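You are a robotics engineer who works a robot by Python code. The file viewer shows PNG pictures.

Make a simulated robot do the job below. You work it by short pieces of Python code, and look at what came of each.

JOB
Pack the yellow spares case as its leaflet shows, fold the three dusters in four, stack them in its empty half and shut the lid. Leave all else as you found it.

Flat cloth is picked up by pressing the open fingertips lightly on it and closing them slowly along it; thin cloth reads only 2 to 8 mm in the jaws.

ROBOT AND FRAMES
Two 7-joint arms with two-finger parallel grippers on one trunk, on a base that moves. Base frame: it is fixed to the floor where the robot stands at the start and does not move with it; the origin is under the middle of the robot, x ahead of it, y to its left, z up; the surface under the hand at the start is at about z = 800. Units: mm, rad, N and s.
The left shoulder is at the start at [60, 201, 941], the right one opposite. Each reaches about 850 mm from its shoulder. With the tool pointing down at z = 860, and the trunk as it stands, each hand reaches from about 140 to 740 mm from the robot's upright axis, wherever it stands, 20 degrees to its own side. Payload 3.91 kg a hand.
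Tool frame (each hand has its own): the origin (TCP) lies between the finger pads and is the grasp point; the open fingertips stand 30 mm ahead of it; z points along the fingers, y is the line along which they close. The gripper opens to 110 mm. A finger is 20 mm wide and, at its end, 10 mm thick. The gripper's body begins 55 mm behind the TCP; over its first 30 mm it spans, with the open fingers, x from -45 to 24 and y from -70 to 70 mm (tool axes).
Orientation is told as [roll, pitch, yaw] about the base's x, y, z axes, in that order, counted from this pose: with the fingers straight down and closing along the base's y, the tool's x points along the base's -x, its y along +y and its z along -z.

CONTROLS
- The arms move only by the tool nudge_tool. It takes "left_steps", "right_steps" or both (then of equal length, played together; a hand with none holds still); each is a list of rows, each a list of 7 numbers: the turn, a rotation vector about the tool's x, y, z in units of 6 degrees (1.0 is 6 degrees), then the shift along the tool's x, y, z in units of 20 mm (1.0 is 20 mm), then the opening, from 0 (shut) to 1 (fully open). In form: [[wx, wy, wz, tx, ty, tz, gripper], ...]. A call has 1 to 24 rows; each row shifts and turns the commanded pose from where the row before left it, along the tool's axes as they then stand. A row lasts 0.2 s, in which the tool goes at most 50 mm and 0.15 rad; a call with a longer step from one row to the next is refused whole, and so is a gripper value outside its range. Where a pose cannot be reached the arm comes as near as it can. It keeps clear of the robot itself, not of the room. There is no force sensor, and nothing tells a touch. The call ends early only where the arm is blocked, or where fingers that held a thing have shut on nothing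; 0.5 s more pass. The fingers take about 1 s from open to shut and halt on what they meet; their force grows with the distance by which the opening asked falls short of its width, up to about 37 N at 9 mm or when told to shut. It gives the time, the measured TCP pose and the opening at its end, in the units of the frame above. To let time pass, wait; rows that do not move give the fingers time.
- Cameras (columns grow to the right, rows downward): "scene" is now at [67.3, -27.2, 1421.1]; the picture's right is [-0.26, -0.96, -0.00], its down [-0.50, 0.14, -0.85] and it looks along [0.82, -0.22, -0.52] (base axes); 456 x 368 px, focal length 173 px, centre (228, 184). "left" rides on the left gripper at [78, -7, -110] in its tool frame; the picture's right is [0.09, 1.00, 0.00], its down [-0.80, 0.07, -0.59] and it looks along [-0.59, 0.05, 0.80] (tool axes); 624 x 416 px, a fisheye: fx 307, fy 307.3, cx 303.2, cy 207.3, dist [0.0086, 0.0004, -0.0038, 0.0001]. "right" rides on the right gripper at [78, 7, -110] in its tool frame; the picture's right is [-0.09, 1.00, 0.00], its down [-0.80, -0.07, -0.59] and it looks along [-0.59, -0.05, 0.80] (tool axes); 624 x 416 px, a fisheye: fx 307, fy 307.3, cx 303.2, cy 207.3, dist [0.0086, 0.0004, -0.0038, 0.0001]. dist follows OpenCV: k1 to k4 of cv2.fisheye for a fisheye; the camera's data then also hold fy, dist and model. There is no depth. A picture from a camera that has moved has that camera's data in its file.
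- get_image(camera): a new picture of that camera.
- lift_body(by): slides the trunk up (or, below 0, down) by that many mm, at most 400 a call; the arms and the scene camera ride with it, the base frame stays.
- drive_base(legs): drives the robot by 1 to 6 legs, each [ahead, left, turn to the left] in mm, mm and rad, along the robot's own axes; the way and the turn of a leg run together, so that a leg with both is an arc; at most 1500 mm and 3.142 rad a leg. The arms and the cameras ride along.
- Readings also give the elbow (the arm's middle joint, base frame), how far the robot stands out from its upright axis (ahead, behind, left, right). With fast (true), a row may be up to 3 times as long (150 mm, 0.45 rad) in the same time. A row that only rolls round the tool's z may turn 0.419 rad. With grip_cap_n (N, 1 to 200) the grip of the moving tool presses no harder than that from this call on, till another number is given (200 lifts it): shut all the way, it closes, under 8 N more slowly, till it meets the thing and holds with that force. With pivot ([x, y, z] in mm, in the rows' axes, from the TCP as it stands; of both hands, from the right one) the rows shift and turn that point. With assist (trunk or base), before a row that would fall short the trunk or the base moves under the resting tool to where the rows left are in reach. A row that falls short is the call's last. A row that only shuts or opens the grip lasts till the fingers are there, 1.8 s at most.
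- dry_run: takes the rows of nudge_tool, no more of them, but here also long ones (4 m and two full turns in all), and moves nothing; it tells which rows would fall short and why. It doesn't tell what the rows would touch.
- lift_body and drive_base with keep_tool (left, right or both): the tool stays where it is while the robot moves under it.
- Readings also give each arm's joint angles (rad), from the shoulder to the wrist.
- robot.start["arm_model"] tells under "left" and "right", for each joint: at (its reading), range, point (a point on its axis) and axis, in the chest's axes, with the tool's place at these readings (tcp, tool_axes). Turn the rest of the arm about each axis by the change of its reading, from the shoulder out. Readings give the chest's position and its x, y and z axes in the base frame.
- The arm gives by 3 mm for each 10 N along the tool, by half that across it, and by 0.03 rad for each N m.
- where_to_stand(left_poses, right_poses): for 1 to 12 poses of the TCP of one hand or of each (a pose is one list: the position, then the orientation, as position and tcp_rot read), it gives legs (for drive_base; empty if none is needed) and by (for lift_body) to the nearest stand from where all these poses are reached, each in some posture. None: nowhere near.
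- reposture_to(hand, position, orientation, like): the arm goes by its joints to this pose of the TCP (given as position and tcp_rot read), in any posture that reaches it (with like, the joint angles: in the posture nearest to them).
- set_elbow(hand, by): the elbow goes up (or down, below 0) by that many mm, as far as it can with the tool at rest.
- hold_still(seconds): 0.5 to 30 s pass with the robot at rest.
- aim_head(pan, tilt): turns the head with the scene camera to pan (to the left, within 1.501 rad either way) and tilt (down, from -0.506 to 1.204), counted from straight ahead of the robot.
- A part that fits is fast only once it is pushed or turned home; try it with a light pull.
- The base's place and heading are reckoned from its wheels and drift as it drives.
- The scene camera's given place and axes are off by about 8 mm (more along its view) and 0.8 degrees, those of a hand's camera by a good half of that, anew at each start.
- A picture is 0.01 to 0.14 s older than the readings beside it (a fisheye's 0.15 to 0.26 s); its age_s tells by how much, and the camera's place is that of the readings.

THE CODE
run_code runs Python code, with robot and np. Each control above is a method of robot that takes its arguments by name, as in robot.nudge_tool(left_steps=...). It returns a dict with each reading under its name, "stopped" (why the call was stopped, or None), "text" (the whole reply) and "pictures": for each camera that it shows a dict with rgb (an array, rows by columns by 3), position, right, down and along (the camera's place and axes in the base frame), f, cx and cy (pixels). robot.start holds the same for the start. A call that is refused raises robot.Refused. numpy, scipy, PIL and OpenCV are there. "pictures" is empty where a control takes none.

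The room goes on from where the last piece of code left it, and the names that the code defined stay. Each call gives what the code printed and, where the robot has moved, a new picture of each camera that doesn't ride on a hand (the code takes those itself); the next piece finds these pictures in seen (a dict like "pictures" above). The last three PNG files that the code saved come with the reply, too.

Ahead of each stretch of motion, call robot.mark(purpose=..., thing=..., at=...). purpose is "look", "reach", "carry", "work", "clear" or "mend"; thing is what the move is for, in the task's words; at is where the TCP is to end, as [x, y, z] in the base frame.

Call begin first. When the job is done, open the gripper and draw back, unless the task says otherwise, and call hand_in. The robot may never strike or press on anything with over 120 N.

Request:
begin()

```text
The code runs in /workdir/runs/start0.
time_s: 0.0
left_position: [445.7, -9.7, 1153.9]
left_tcp_rot: [0.002, 0.0, 0.0]
left_width: 109.8
left_joint angles: [-0.738, 0.656, -0.031, 0.744, -0.265, 1.963, 0.639]
left_elbow: [212.0, 163.0, 1240.0]
right_position: [328.1, -396.5, 1142.9]
right_tcp_rot: [0.002, 0.002, 0.0]
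right_width: 109.8
right_joint angles: [0.232, -0.063, 0.068, 1.265, -0.356, 1.862, -0.281]
right_elbow: [39.0, -312.0, 1260.0]
trunk travel left (down, up): [-385.0, 205.0]
robot x, y, heading: [1.2, -0.5, 0.0]
stands out: [500.0, 290.0, 300.0, 470.0]
chest position: [1.3, -0.9, 940.7]
chest axes: [[1.0, 0.0, -0.0014], [0.0, 1.0, 0.0009], [0.0014, -0.0009, 1.0]]
head pan, tilt: [-0.265, 0.548]
at 0 s; pictures: scene
```

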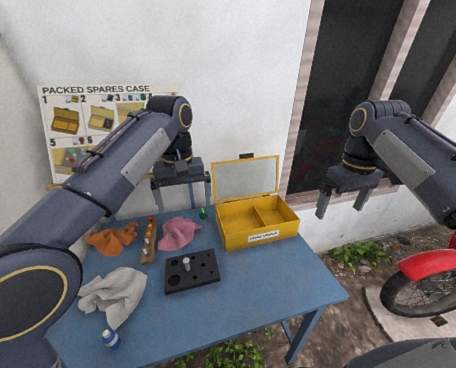

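```python
from PIL import Image
import cv2, json
print(robot.start.keys())
print(robot.start['arm_model'])
def save(p,name,s=1):
    im=Image.fromarray(p['rgb'])
    if s!=1: im=im.resize((int(im.width*s),int(im.height*s)),Image.LANCZOS)
    im.save(name)
P={}
for c in ['scene','left','right']:
    r=robot.get_image(camera=c)
    p=r['pictures'][c]; P[c]=p
    print(c,{k:v for k,v in p.items() if k!='rgb'})
    save(p,c+'.png',3 if c=='scene' else 2)
```

```text
dict_keys(['stopped', 'text', 'time_s', 'left_position', 'left_tcp_rot', 'left_width', 'left_joint angles', 'left_elbow', 'right_position', 'right_tcp_rot', 'right_width', 'right_joint angles', 'right_elbow', 'trunk travel left (down, up)', 'robot x, y, heading', 'stands out', 'chest position', 'chest axes', 'head pan, tilt', 'pictures', 'arm_model'])
{'left': {'at': [-0.73862, 0.65555, -0.03054, 0.74351, -0.26529, 1.96297, 0.63809], 'range': [[-2.25147, 2.25147], [-1.46608, 2.05949], [-2.56563, 2.56563], [0.03491, 2.6529], [-2.86234, 2.86234], [-2.00713, 2.00713], [-3.00197, 3.00197]], 'point': [[58.9, 147.0, -151.0], [58.7, 202.3, 0.1], [104.3, 190.8, 90.0], [210.6, 164.1, 299.6], [284.7, 109.3, 338.0], [442.0, -7.3, 419.6], [442.2, -7.4, 349.6]], 'axis': [[-0.0013, 0.3438, 0.9391], [0.6737, 0.6943, -0.2532], [-0.4495, 0.1129, -0.8861], [0.6554, 0.7157, -0.2412], [-0.7417, 0.5496, -0.3845], [0.5951, 0.8037, 0.0009], [-0.0026, 0.0008, 1.0]], 'slides': [False, False, False, False, False, False, False], 'tcp': [442.5, -7.5, 214.6], 'tool_axes': [[-1.0, -0.0008, -0.0026], [-0.0008, 1.0, -0.0008], [0.0026, -0.0008, -1.0]]}, 'right': {'at': [0.233, -0.06266, 0.06824, 1.26467, -0.3564, 1.86174, -0.28047], 'range': [[-2.25147, 2.25147], [-1.46608, 2.05949], [-2.56563, 2.56563], [0.03491, 2.6529], [-2.86234, 2.86234],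 [-2.00713, 2.00713], [-3.00197, 3.00197]], 'point': [[58.9, -145.5, -150.7], [58.7, -200.5, 0.5], [52.4, -233.8, 96.1], [37.7, -311.3, 319.1], [129.5, -337.8, 347.9], [324.7, -394.2, 409.0], [324.8, -394.3, 339.0]], 'axis': [[0.0013, 0.342, -0.9397], [0.2304, 0.9143, 0.3331], [-0.0622, -0.3278, 0.9427], [0.1636, 0.9284, 0.3336], [0.92, -0.2657, 0.2881], [0.2776, 0.9607, -0.0005], [0.0011, -0.0008, -1.0]], 'slides': [False, False, False, False, False, False, False], 'tcp': [324.9, -394.4, 204.0], 'tool_axes': [[-1.0, 0.0007, -0.0011], [0.0007, 1.0, -0.0008], [0.0011, -0.0008, -1.0]]}}
scene {'position': array([  67.3,  -27.2, 1421.1]), 'right': array([-2.627e-01, -9.649e-01, -5.000e-04]), 'down': array([-0.5042,  0.1377, -0.8526]), 'along': array([ 0.8227, -0.2237, -0.5226]), 'f': 173.1, 'cx': 228.0, 'cy': 184.0, 'age_s': 0.055}
left {'position': array([ 369. ,  -16.2, 1263.7]), 'right': array([-0.0899,  0.996 ,  0.0022]), 'down': array([0.8014, 0.071 , 0.5939]), 'along': array([ 0.5914,  0.0551, -0.8045]), 'f': 307.0, 'cx': 303.2, 'cy': 207.3, 'fy': 307.3, 'dist': array([ 0.0086,  0.0004, -0.0038,  0.0001]), 'model': 'fisheye', 'age_s': 0.232}
right {'position': array([ 250.6, -388.8, 1254. ]), 'right': array([0.0878, 0.9962, 0.0018]), 'down': array([ 0.8026, -0.0718,  0.5923]), 'along': array([ 0.5901, -0.0506, -0.8058]), 'f': 307.0, 'cx': 303.2, 'cy': 207.3, 'fy': 307.3, 'dist': array([ 0.0086,  0.0004, -0.0038,  0.0001]), 'model': 'fisheye', 'age_s': 0.177}
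at 0 s; pictures: scene.png, left.png, right.png
```

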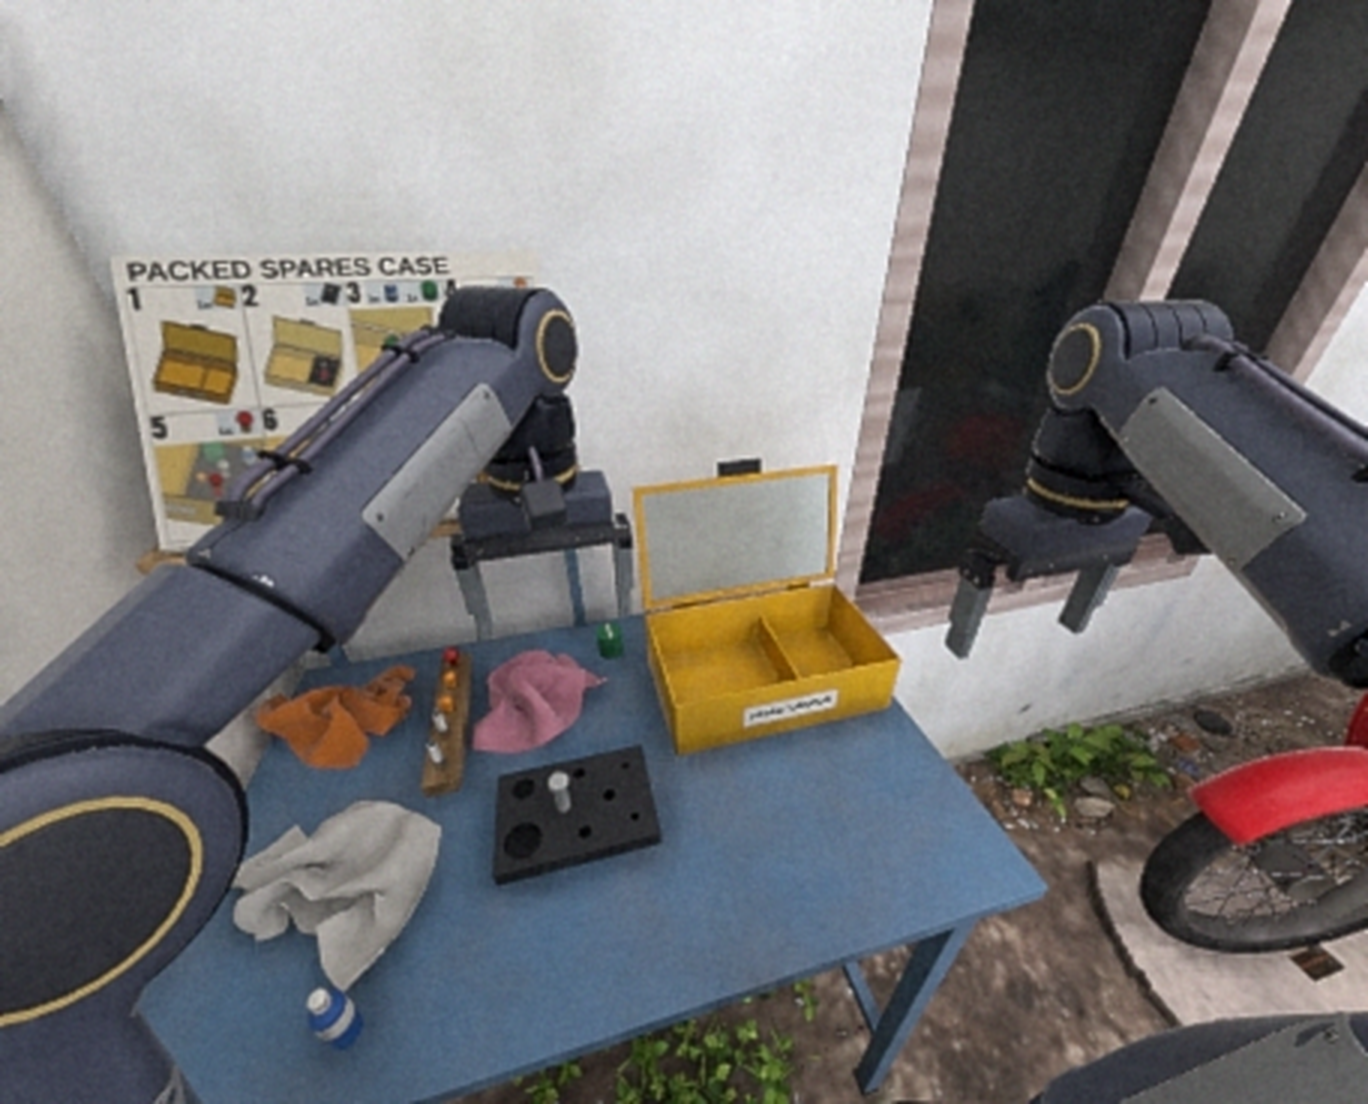

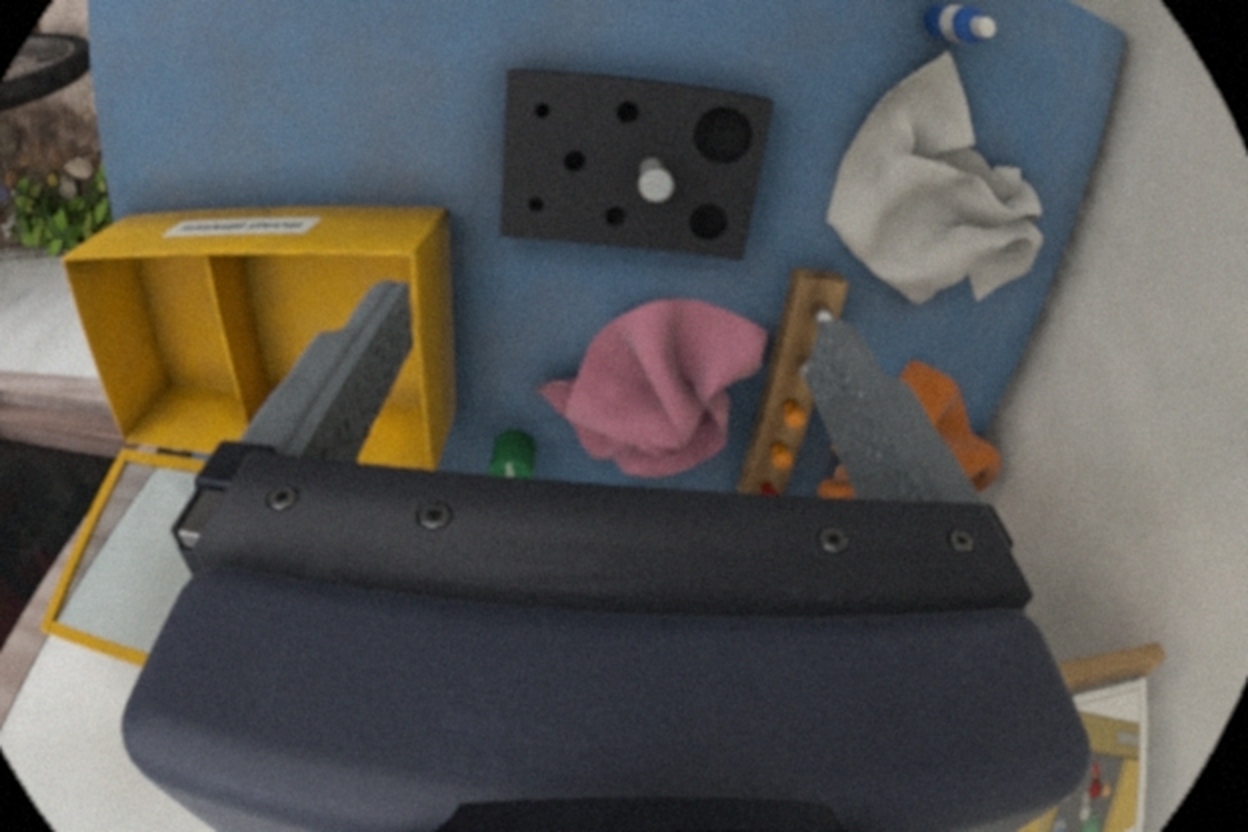

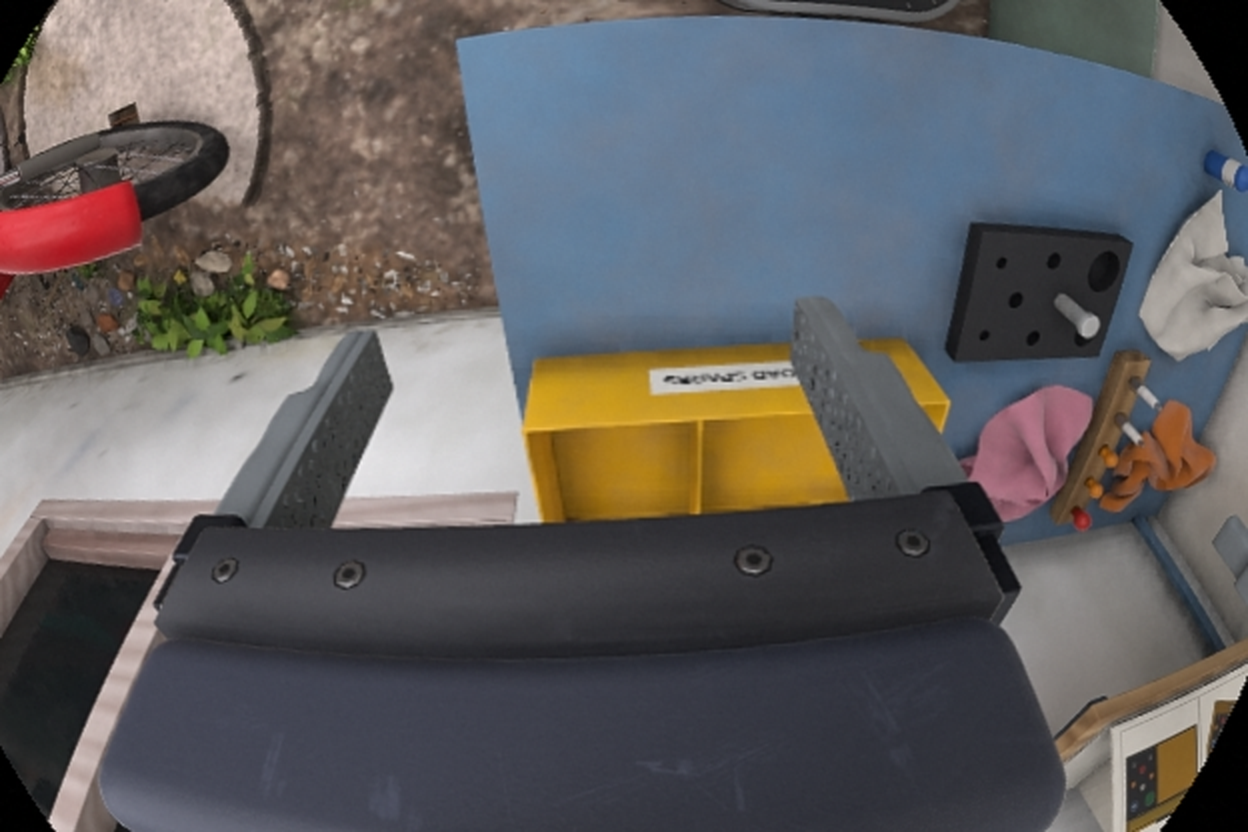

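```python
from scipy.spatial.transform import Rotation as Rot
np.set_printoptions(precision=1,suppress=True,linewidth=160)
def ray(p,u,v):
    if 'dist' in p and p.get('model')=='fisheye':
        K=np.array([[p['f'],0,p['cx']],[0,p['fy'],p['cy']],[0,0,1.]])
        x=(u-p['cx'])/p['f']; y=(v-p['cy'])/p['fy']
        td=np.hypot(x,y); t=td; k=p['dist']
        for _ in range(20):
            t=td/(1+k[0]*t**2+k[1]*t**4+k[2]*t**6+k[3]*t**8)
        s=np.sin(t)/max(td,1e-9)
        d=np.array([x*s,y*s,np.cos(t)])
    else:
        d=np.array([(u-p['cx'])/p['f'],(v-p['cy'])/p['f'],1.])
    w=d[0]*np.array(p['right'])+d[1]*np.array(p['down'])+d[2]*np.array(p['along'])
    return np.array(p['position'],float),w/np.linalg.norm(w)
def proj(p,X):
    X=np.asarray(X,float)
    d=X-np.array(p['position'])
    x=d@np.array(p['right']);y=d@np.array(p['down']);z=d@np.array(p['along'])
    if p.get('model')=='fisheye':
        r=np.hypot(x,y); t=np.arctan2(r,z); k=p['dist']
        td=t*(1+k[0]*t**2+k[1]*t**4+k[2]*t**6+k[3]*t**8)
        s=td/np.maximum(r,1e-9)
        return np.stack([p['f']*x*s+p['cx'],p['fy']*y*s+p['cy']],-1)
    return np.stack([p['f']*x/z+p['cx'],p['f']*y/z+p['cy']],-1)
def onz(p,u,v,z):
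    o,d=ray(p,u,v); return o+d*(z-o[2])/d[2]
def tri(obs):
    A=np.zeros((3,3));b=np.zeros(3)
    R=[ray(*o) for o in obs]
    for o,d in R:
        M=np.eye(3)-np.outer(d,d);A+=M;b+=M@o
    X=np.linalg.solve(A,b)
    return X,[round(float(np.linalg.norm(np.cross(X-o,d))),1) for o,d in R]
def ortho(p,z,x0,x1,y0,y1,s=1.0,grid=50):
    # top view: up = +x, left = +y
    xs=np.arange(x1,x0,-1/s); ys=np.arange(y1,y0,-1/s)
    G=np.stack(list(np.meshgrid(xs,ys,indexing='ij'))+[np.full((len(xs),len(ys)),float(z))],-1)
    uv=proj(p,G).astype(np.float32)
    im=cv2.remap(p['rgb'],uv[...,0],uv[...,1],cv2.INTER_CUBIC)
    im=np.ascontiguousarray(im)
    if grid:
        ov=im.copy()
        for x in np.arange(np.ceil(x0/grid)*grid,x1,grid):
            r=int(round((x1-x)*s)); cv2.line(ov,(0,r),(im.shape[1],r),(255,255,255),1)
        for y in np.arange(np.ceil(y0/grid)*grid,y1,grid):
            c=int(round((y1-y)*s)); cv2.line(ov,(c,0),(c,im.shape[0]),(255,255,255),1)
        im=cv2.addWeighted(im,0.75,ov,0.25,0)
        for x in np.arange(np.ceil(x0/grid)*grid,x1,grid):
            r=int(round((x1-x)*s)); cv2.putText(im,str(int(x)),(2,r-2),cv2.FONT_HERSHEY_SIMPLEX,0.4,(255,255,0),1)
        for y in np.arange(np.ceil(y0/grid)*grid,y1,grid):
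            c=int(round((y1-y)*s)); cv2.putText(im,str(int(y)),(c+2,12),cv2.FONT_HERSHEY_SIMPLEX,0.4,(255,255,0),1)
    return im
def sv(im,name): Image.fromarray(im).save(name)
S,L,R_=P['scene'],P['left'],P['right']
for n,o in {
 'foam near-right top':[(S,661/3,838/3),(L,510/2,70/2),(R_,971/2,224/2)],
 'foam far-right top':[(S,641/3,746/3),(L,502/2,235/2),(R_,954/2,360/2)],
 'foam near-left':[(S,494/3,877/3),(L,773/2,100/2),(R_,1131/2,241/2)],
 'case fr top':[(S,899/3,658/3),(L,66/2,259/2),(R_,525/2,431/2)],
 'case fl top':[(S,673/3,704/3),(L,413/2,252/2),(R_,949/2,402/2)],
 'case fl bot':[(S,679/3,754/3),(L,446/2,209/2),(R_,905/2,341/2)],
 'table nr':[(S,1045/3,886/3),(R_,457/2,41/2)],
 'table nl':[(S,140/3,1003/3),(L,1127/2,37/2)],
 'bolt top':[(S,559/3,779/3),(L,656/2,185/2),(R_,1089/2,326/2)],
 'leaflet ledge':[(S,139/3,565/3),(L,1162/2,655/2)],
}.items(): print(n,*tri(o))
sv(ortho(S,800,150,900,-600,650,1.0),'a.png')
sv(ortho(L,800,150,900,-600,650,1.0),'b.png')
sv(ortho(R_,800,150,900,-600,650,1.0),'c.png')
```

```text
foam near-right top [411.2 -87.9 800.1] [6.3, 6.9, 2.0]
foam far-right top [538.  -87.9 814.2] [6.2, 7.1, 1.1]
foam near-left [410.3 100.7 818.6] [5.1, 6.7, 1.9]
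case fr top [ 529.6 -475.3  885.2] [7.8, 8.3, 0.8]
case fl top [ 526.1 -135.   893.1] [5.7, 7.1, 2.0]
case fl bot [ 523.7 -137.1  798.3] [7.3, 8.1, 1.5]
table nr [ 249.3 -492.6  802.7] [0.3, 0.3]
table nl [298.4 286.3 967.7] [10.2, 10.2]
bolt top [474.5  19.9 869. ] [5.5, 7.0, 2.1]
leaflet ledge [ 624.1  379.2 1142.2] [0.2, 0.2]
at 0 s; pictures: a.png, b.png, c.png
```

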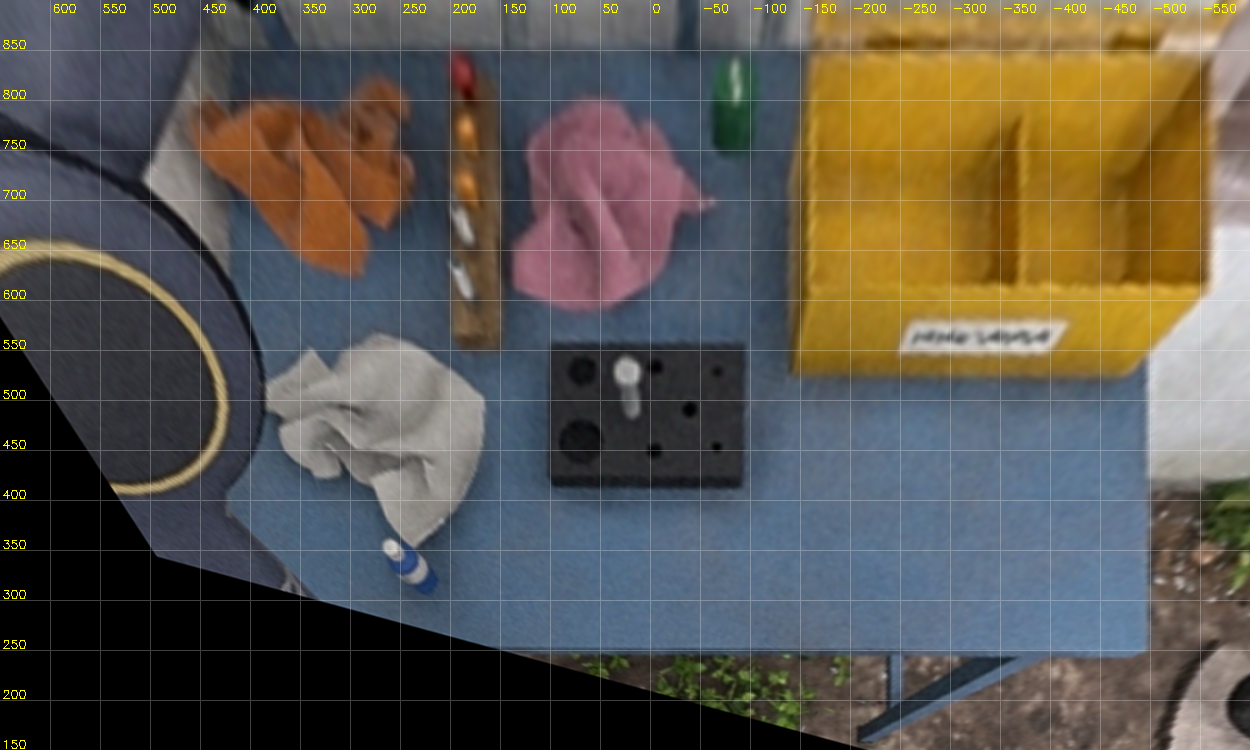

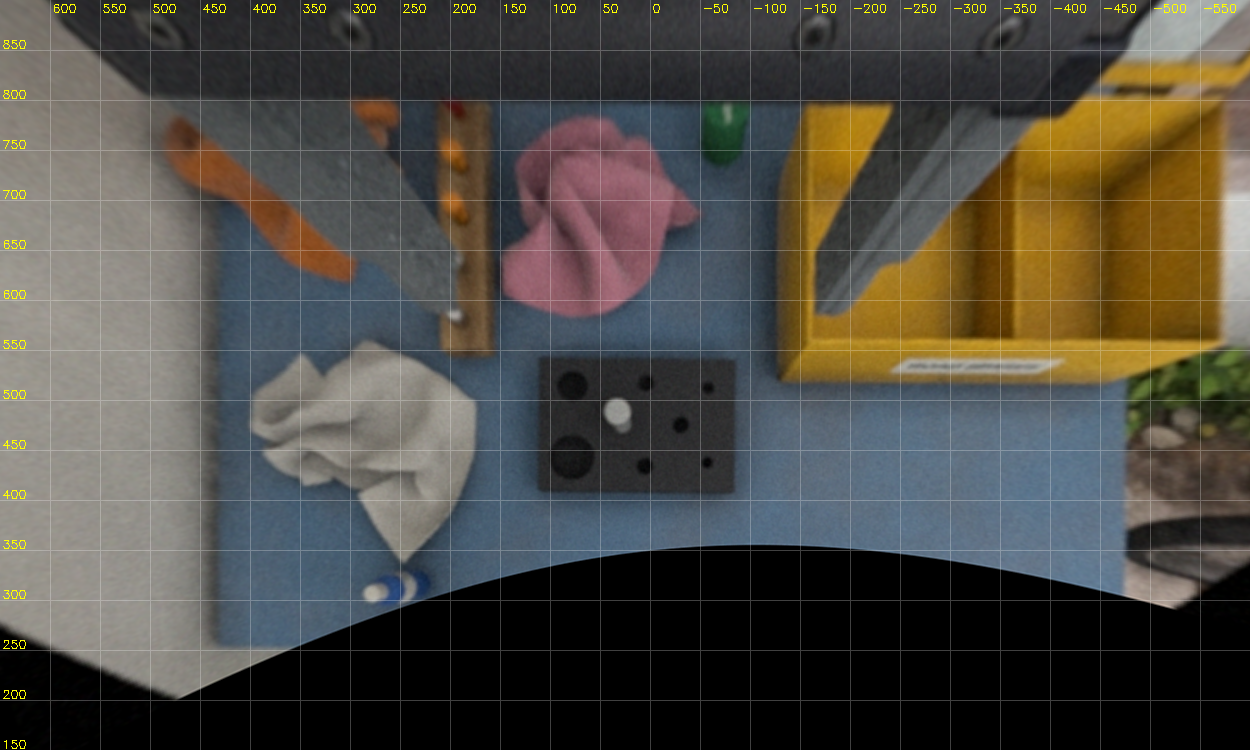

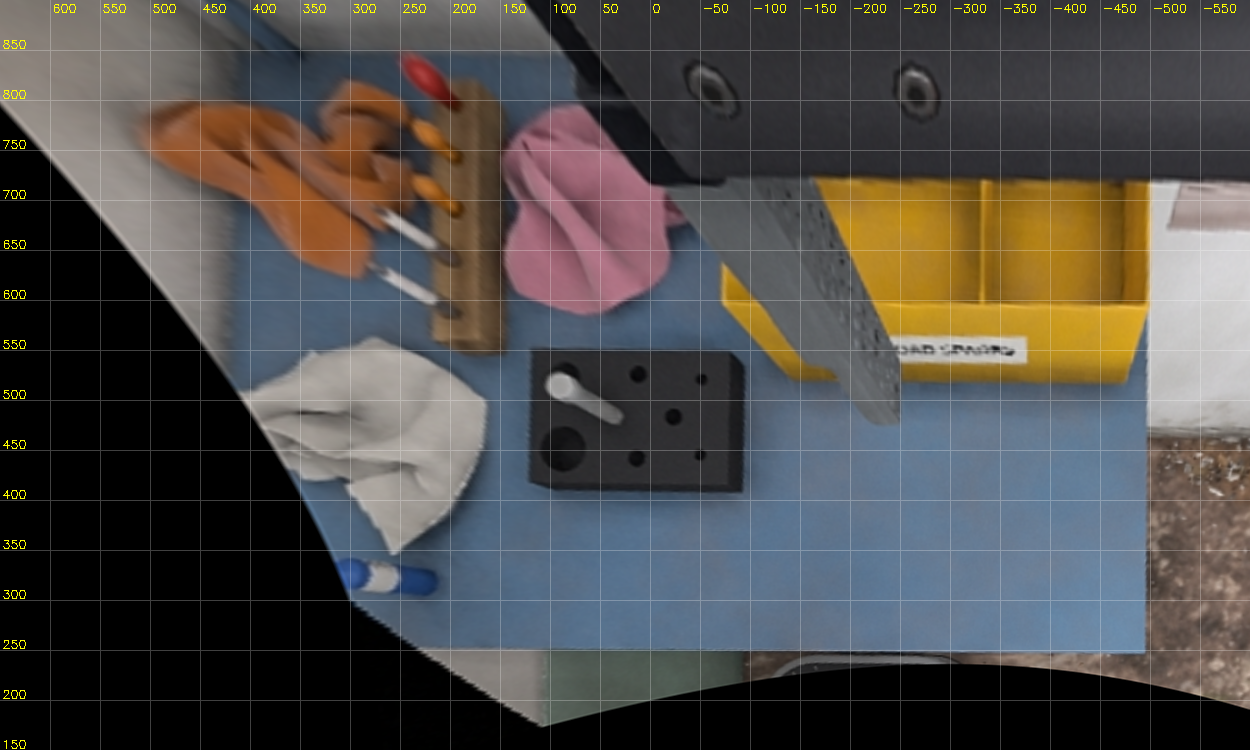

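```python
def onx(p,u,v,x):
    o,d=ray(p,u,v); return o+d*(x-o[0])/d[0]
print(tri([(S,160/3,553/3),(L,1146/2,680/2)]))
for x in (650,750,850):
    print(x,onx(S,110/3,255/3,x),onx(S,540/3,250/3,x),onx(S,160/3,553/3,x),onx(L,1146/2,680/2,x),onx(R_,1112/2,728/2,x))
im=Image.fromarray(S['rgb']).crop((25,75,215,215)).resize((1330,980),Image.BICUBIC);im.save('a.png')
im=Image.fromarray(R_['rgb']).crop((500,240,624,416)).rotate(180).resize((744,1056),Image.BICUBIC);im.save('b.png')
print(robot.start['text'])
```

```text
(array([ 633.4,  362.7, 1150.6]), [2.1, 2.1])
650 [ 650.   290.5 1406.8] [ 650.  -45. 1408.] [ 650.   375.  1140.3] [ 650.   384.8 1145.9] [ 650.   -48.1 1145.4]
750 [ 750.   345.  1404.3] [ 750.   -48.  1405.8] [ 750.   444.1 1092.1] [ 750.   527.5 1104. ] [ 750.    37.2 1118.2]
850 [ 850.   399.5 1401.9] [ 850.   -51.  1403.6] [ 850.   513.1 1043.9] [ 850.   670.2 1062.1] [ 850.   122.5 1091. ]
time_s: 0.0
left_position: [445.7, -9.7, 1153.9]
left_tcp_rot: [0.002, 0.0, 0.0]
left_width: 109.8
left_joint angles: [-0.738, 0.656, -0.031, 0.744, -0.265, 1.963, 0.639]
left_elbow: [212.0, 163.0, 1240.0]
right_position: [328.1, -396.5, 1142.9]
right_tcp_rot: [0.002, 0.002, 0.0]
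right_width: 109.8
right_joint angles: [0.232, -0.063, 0.068, 1.265, -0.356, 1.862, -0.281]
right_elbow: [39.0, -312.0, 1260.0]
trunk travel left (down, up): [-385.0, 205.0]
robot x, y, heading: [1.2, -0.5, 0.0]
stands out: [500.0, 290.0, 300.0, 470.0]
chest position: [1.3, -0.9, 940.7]
chest axes: [[1.0, 0.0, -0.0014], [0.0, 1.0, 0.0009], [0.0014, -0.0009, 1.0]]
head pan, tilt: [-0.265, 0.548]
at 0 s; pictures: a.png, b.png
```

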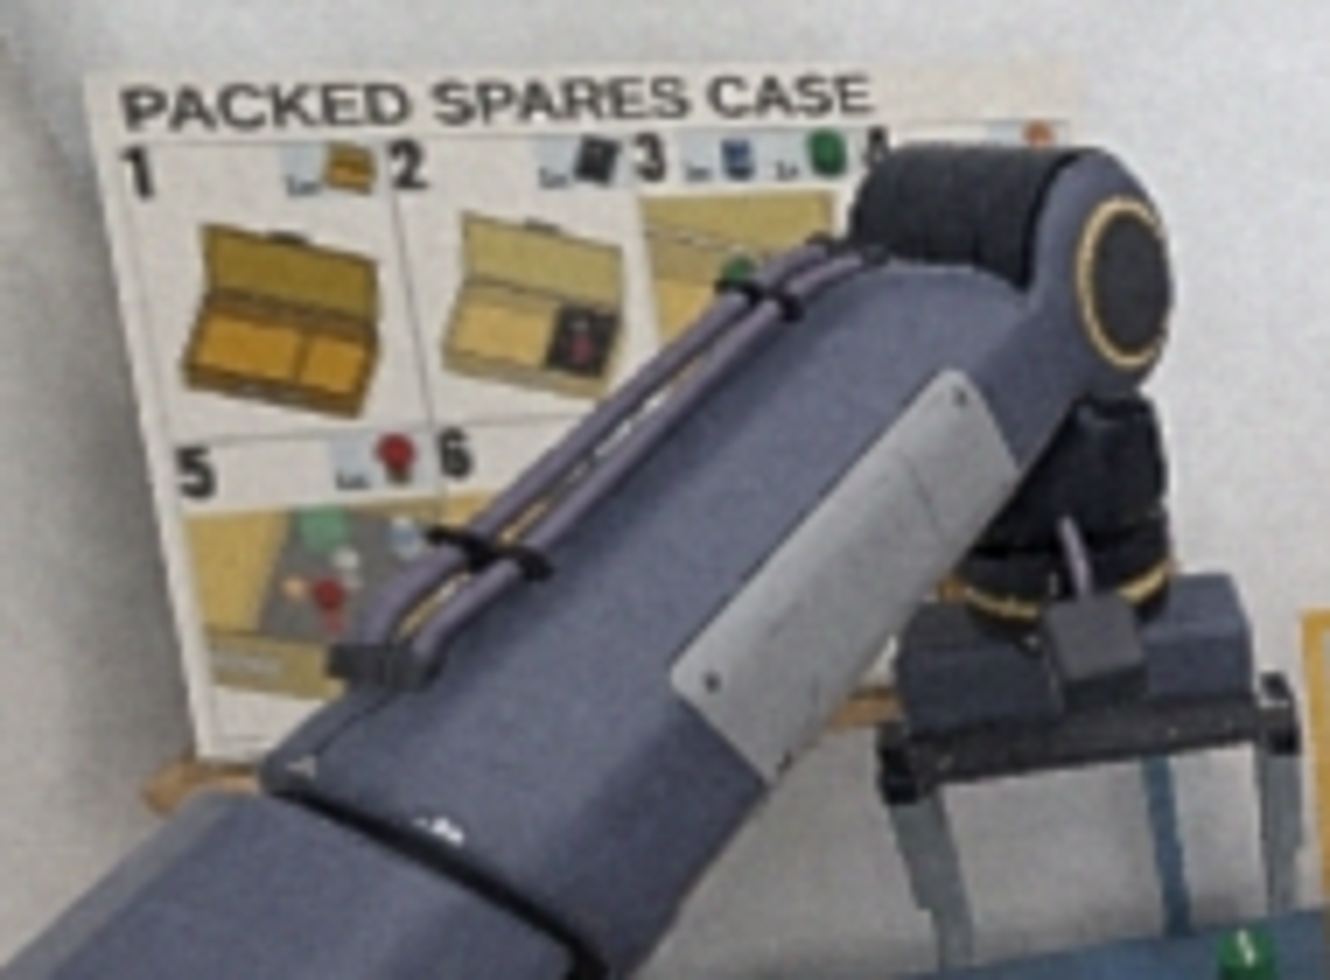

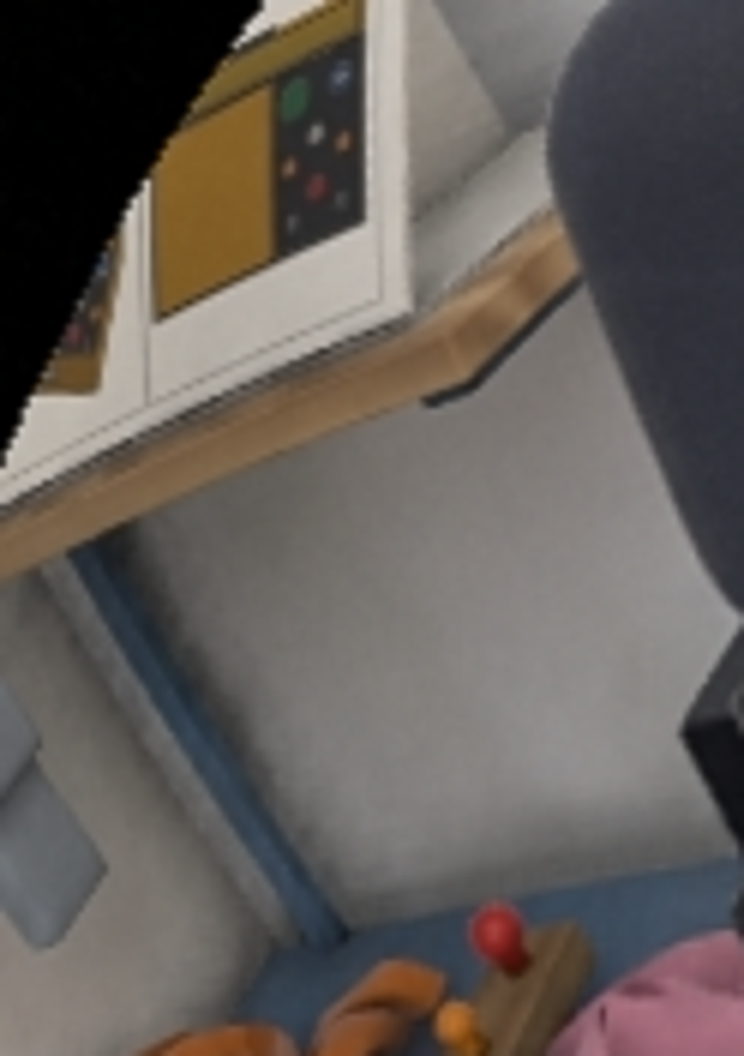

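```python
R0=np.diag([-1.,1,-1])
def RM(rpy): return Rot.from_euler('xyz',rpy).as_matrix()@R0
def RPY(R): return Rot.from_matrix(R@R0.T).as_euler('xyz')
D=np.deg2rad
def ori(yaw=0,pitch=0,roll=0): return RM([D(roll),D(pitch),D(yaw)])
ST=dict(robot.start)
GR={'left':1.0,'right':1.0}
CMD={}
def upd(r):
    for k,v in r.items():
        if k not in('pictures',): ST[k]=v
    return r
def cur(h): return np.array(ST[h+'_position'],float),RM(ST[h+'_tcp_rot'])
def W(p=None,R=None,g=None,v=45,n=None): return dict(p=p,R=R,g=g,v=v,n=n)
def plan(h,wps,start=None):
    p,R=start if start is not None else cur(h); g=GR[h]; out=[]
    for w in wps:
        p1=p if w['p'] is None else np.array(w['p'],float)
        R1=R if w['R'] is None else w['R']
        g1=g if w['g'] is None else w['g']
        rv=Rot.from_matrix(R.T@R1).as_rotvec()
        n=max(1,int(np.ceil(np.linalg.norm(p1-p)/w['v']-1e-6)),int(np.ceil(np.linalg.norm(rv)/0.145)))
        if w['n']: n=max(n,w['n'])
        for i in range(1,n+1):
            s=i/n
            out.append((p+(p1-p)*s,R@Rot.from_rotvec(rv*s).as_matrix(),g+(g1-g)*s))
        p,R,g=p1,R1,g1
    return out
def torows(poses,start):
    p,R=start; rows=[]
    for p1,R1,g in poses:
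        w=Rot.from_matrix(R.T@R1).as_rotvec()/D(6); t=R.T@(p1-p)/20
        rows.append([float(x) for x in (*w,*t,min(1,max(0,g)))]); p,R=p1,R1
    return rows
def show():
    for h in('left','right'):
        print(h,np.array(ST[h+'_position']),np.round(np.rad2deg(ST[h+'_tcp_rot']),1),'w',ST[h+'_width'],'elbow',ST[h+'_elbow'],'q',ST[h+'_joint angles'])
    print('t',ST['time_s'],'base',ST['robot x, y, heading'],'chest',ST['chest position'])
def go(left=None,right=None,dry=False,cmd=False,raw=False,quiet=False,**kw):
    PS={};RS={}
    for h,w in(('left',left),('right',right)):
        if w is None: continue
        s=CMD[h] if (cmd and h in CMD) else cur(h)
        PS[h]=(s,list(w) if raw else plan(h,w,s))
    n=max(len(v[1]) for v in PS.values())
    for h,(s,ps) in PS.items():
        while len(ps)<n: ps.append(ps[-1])
        RS[h]=torows(ps,s)
    if dry:
        if n>24:
            k=int(np.ceil(n/24))
            RS={h:torows(ps[::-1][::k][::-1],s) for h,(s,ps) in PS.items()}
        r=robot.dry_run(**{h+'_steps':v for h,v in RS.items()}); print('rows',n,r['text']); return r
    nc=int(np.ceil(n/24)); m=int(np.ceil(n/nc))
    for i in range(0,n,m):
        r=upd(robot.nudge_tool(**{h+'_steps':v[i:i+m] for h,v in RS.items()},**kw))
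        for h,(s,ps) in PS.items():
            e=ps[min(i+m,n)-1]; CMD[h]=(e[0],e[1]); GR[h]=e[2]
        if r['stopped']:
            print('STOPPED',r['stopped']); print(r['text']); break
    if not quiet: print('rows',n); show()
    return r
def pic(c,n=1):
    p=robot.get_image(camera=c)['pictures'][c]
    if n>1:
        a=[p['rgb'].astype(float)]+[robot.get_image(camera=c)['pictures'][c]['rgb'].astype(float) for _ in range(n-1)]
        p=dict(p); p['rgb']=np.clip(np.mean(a,0)+.5,0,255).astype(np.uint8)
    return p
r=go(left=[W([570,165,1335],ori(0,-65))],dry=True)
print(r.keys())
```

```text
rows 8 every row is in reach
dict_keys(['stopped', 'text', 'every row is in reach', 'pictures'])
at 0 s; pictures: scene
```

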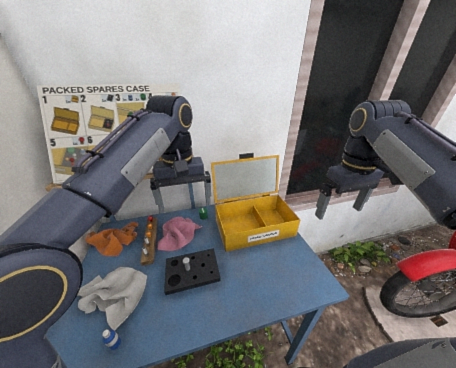

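```python
robot.mark(purpose='look',thing='leaflet',at=[570,165,1335])
go(left=[W([570,165,1335],ori(0,-65),n=9)])
L1=pic('left',8)
Image.fromarray(L1['rgb']).rotate(180).resize((1248,832),Image.LANCZOS).save('a.png')
```

```text
rows 9
left [ 570.3  166.3 1335.3] [  0.  -64.8  -0.1] w 109.8 elbow [131.0, 263.0, 1266.0] q [-0.648, 0.267, -0.148, 0.927, -0.691, 1.03, 0.363]
right [ 328.7 -395.8 1143.2] [0.1 0.2 0. ] w 109.8 elbow [40.0, -313.0, 1259.0] q [0.232, -0.059, 0.068, 1.262, -0.356, 1.864, -0.279]
t 2.3 base [1.2, -0.5, 0.0] chest [1.2, -0.4, 940.7]
at 2 s; pictures: scene, a.png
```

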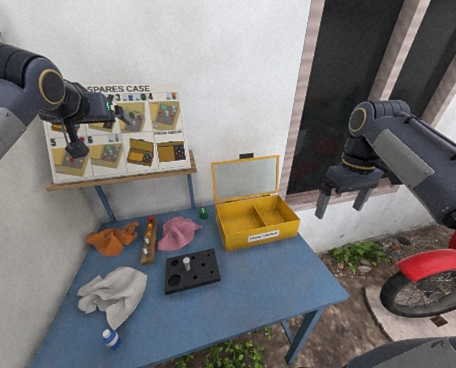

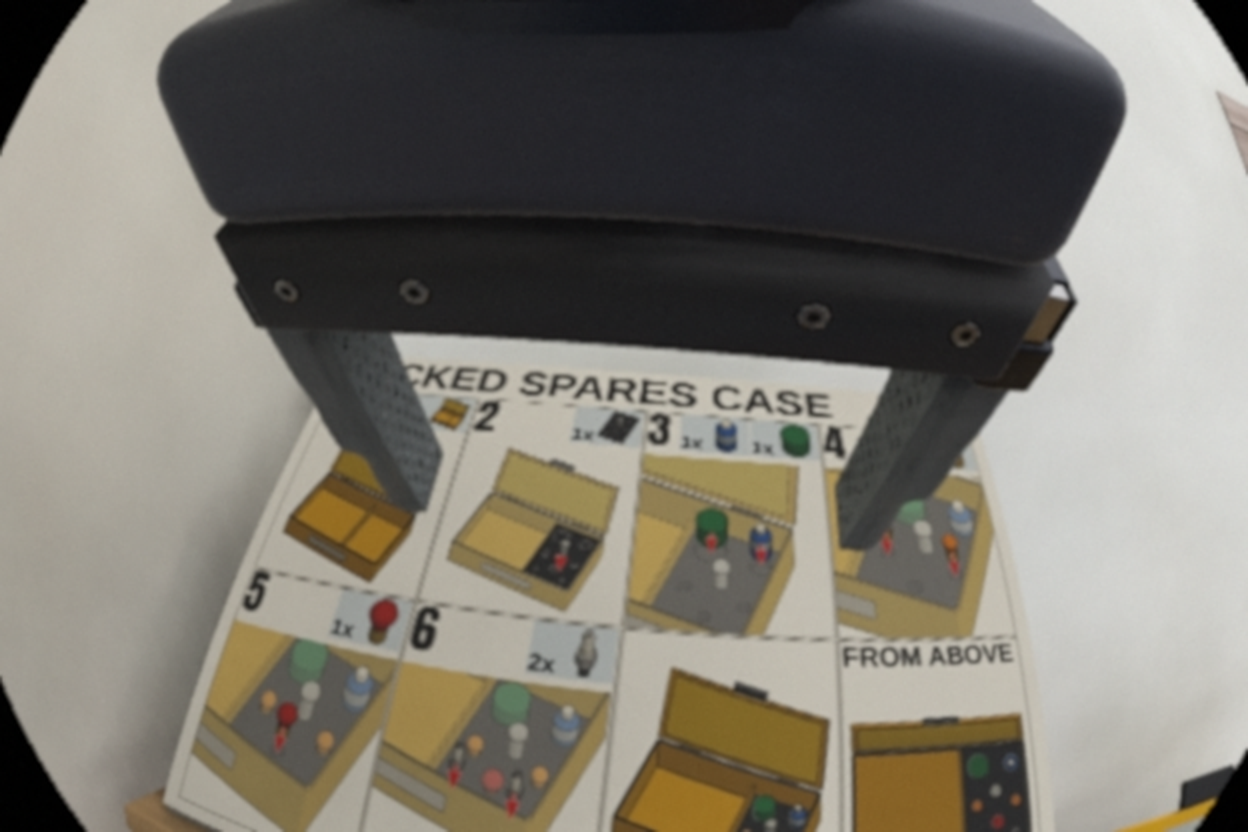

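```python
S1=pic('scene',12)
im=Image.fromarray(L1['rgb']).rotate(180).crop((70,170,540,416)).resize((1645,861),Image.BICUBIC)
from PIL import ImageFilter
im.filter(ImageFilter.UnsharpMask(5,120,0)).save('a.png')
Image.fromarray(S1['rgb']).crop((40,80,220,200)).resize((1440,960),Image.BICUBIC).filter(ImageFilter.UnsharpMask(6,80,0)).save('b.png')
Image.fromarray(S1['rgb']).crop((60,140,320,360)).resize((1300,1100),Image.BICUBIC).filter(ImageFilter.UnsharpMask(4,80,0)).save('c.png')
```

```text
at 2 s; pictures: a.png, b.png, c.png
```

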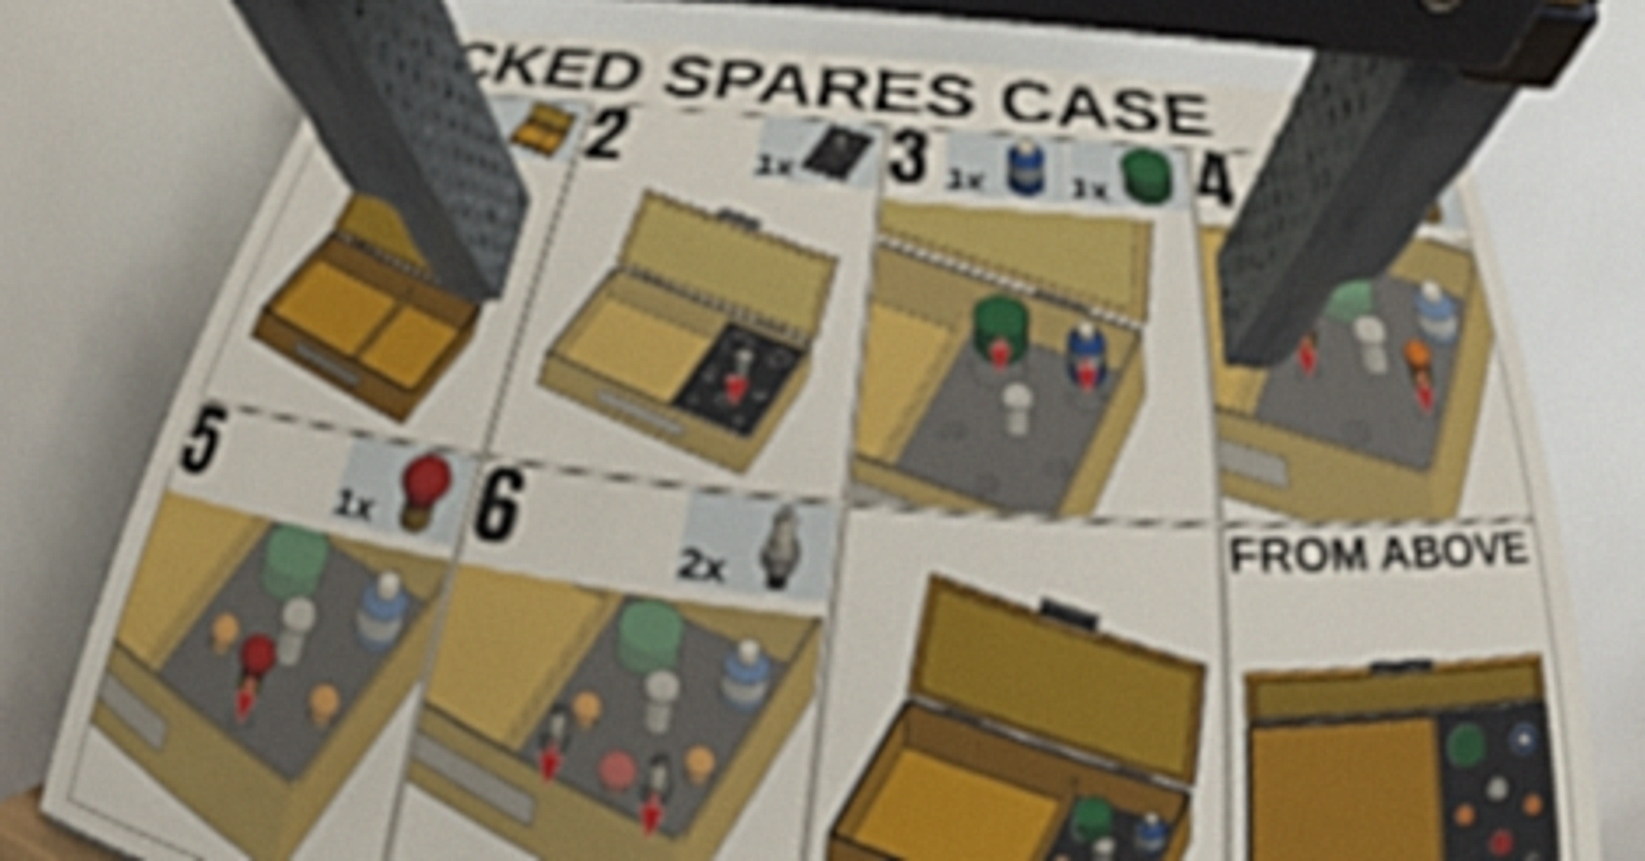

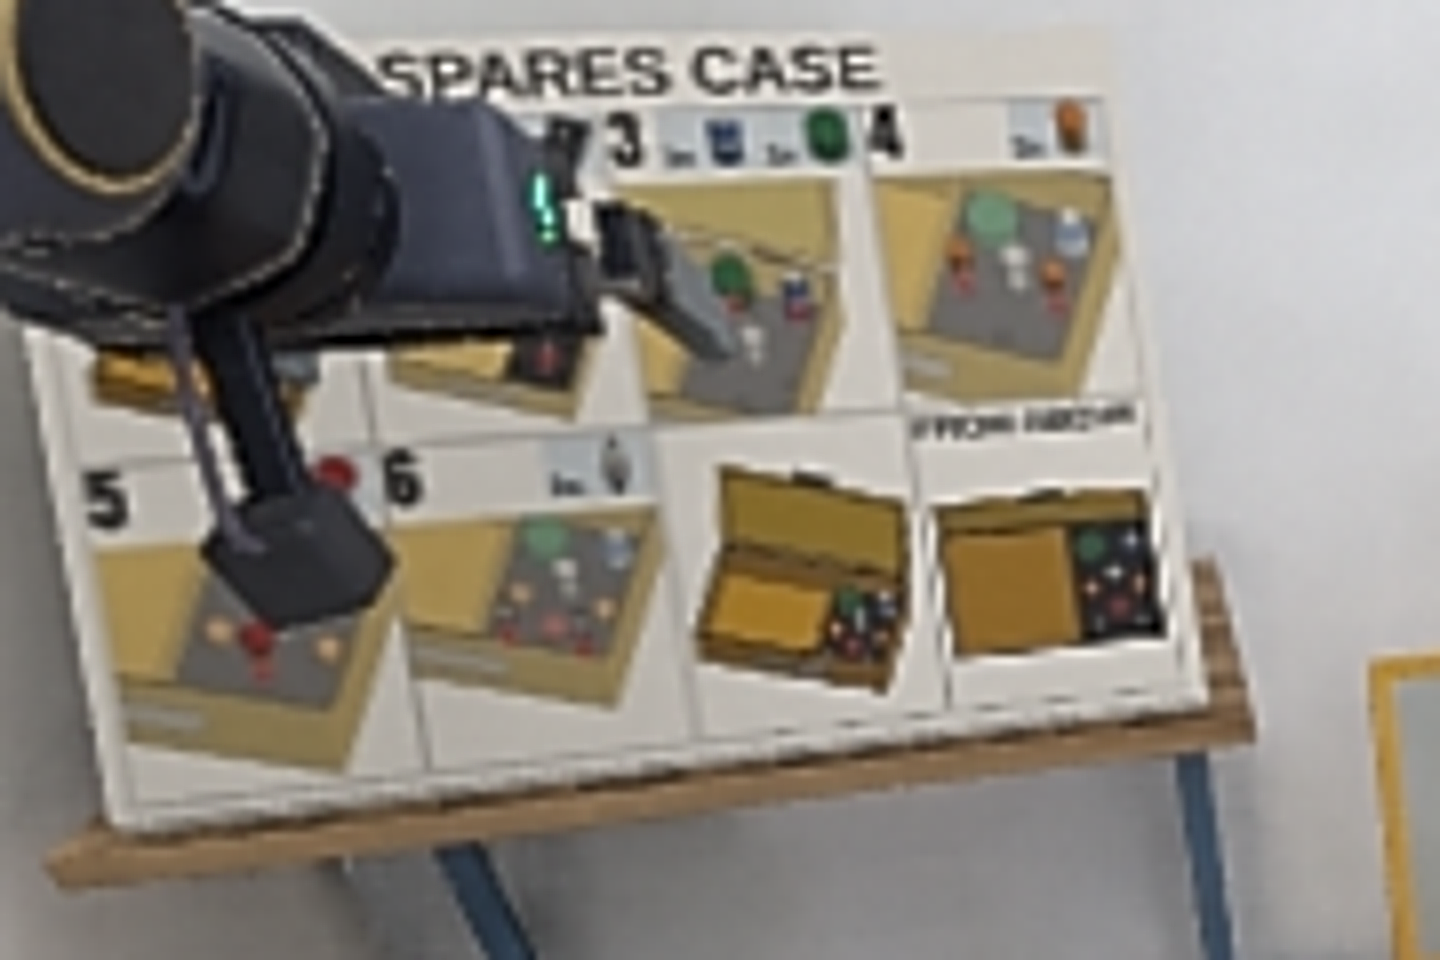

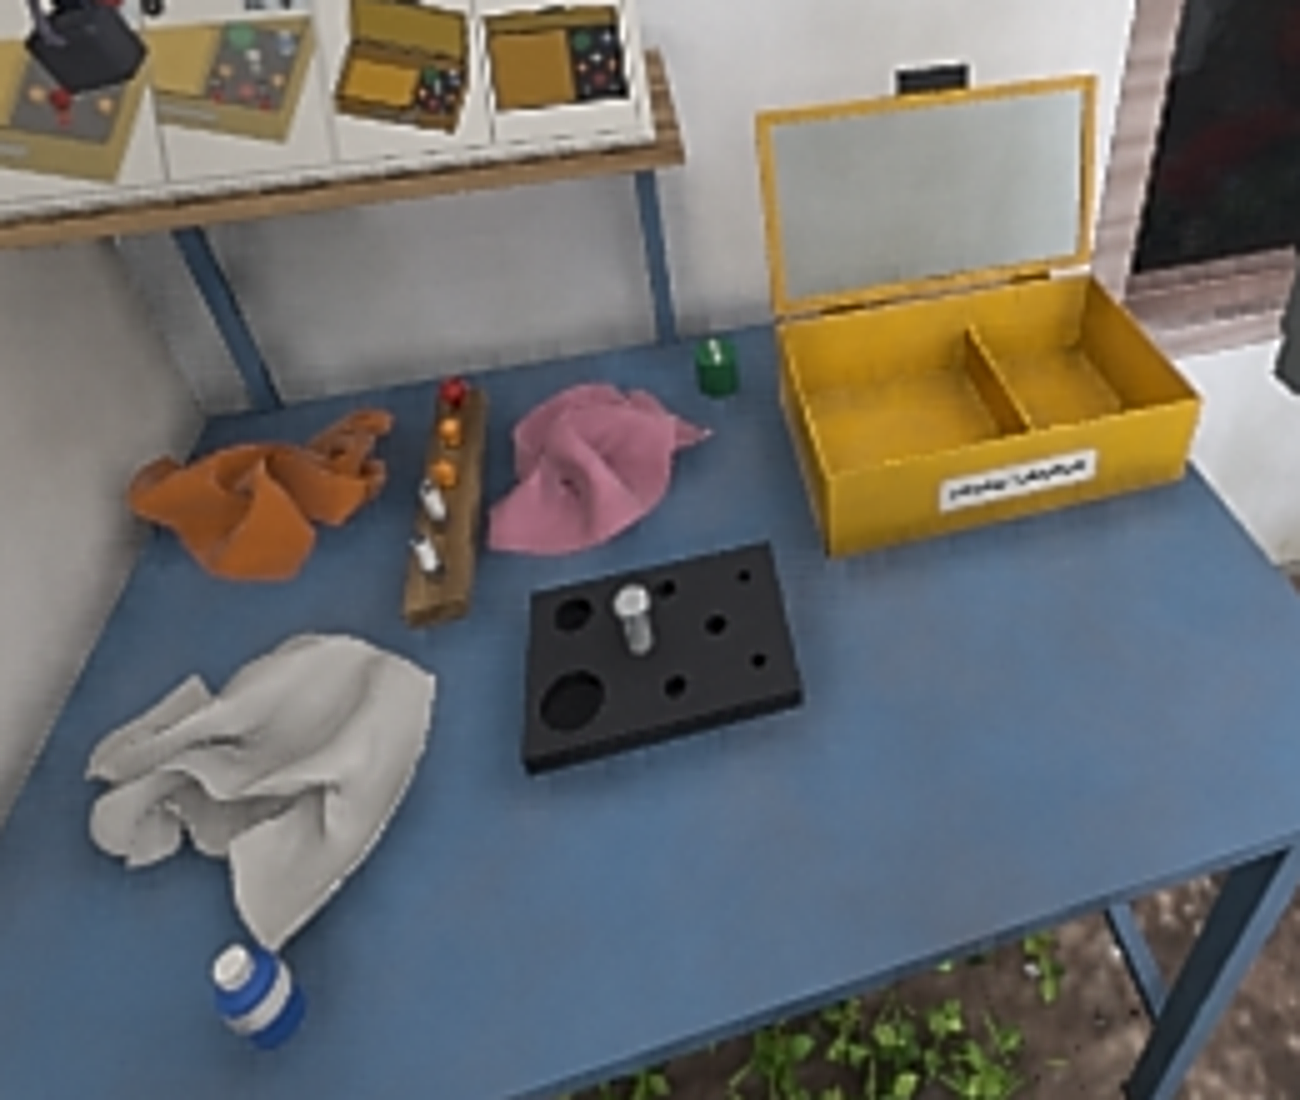

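```python
robot.mark(purpose='look',thing='table edge and floor',at=list(ST['right_position']))
upd(robot.aim_head(pan=-0.1,tilt=1.15))
S2=pic('scene',8); print({k:v for k,v in S2.items() if k!='rgb'})
save(S2,'a.png',3)
print(ST['stands out'])
```

```text
{'position': array([  35.1,   -6.9, 1370.6]), 'right': array([-0.1, -1. , -0. ]), 'down': array([-0.9,  0.1, -0.4]), 'along': array([ 0.4, -0. , -0.9]), 'f': 173.1, 'cx': 228.0, 'cy': 184.0, 'age_s': 0.028}
[600.0, 290.0, 340.0, 470.0]
at 4 s; pictures: scene, a.png
```

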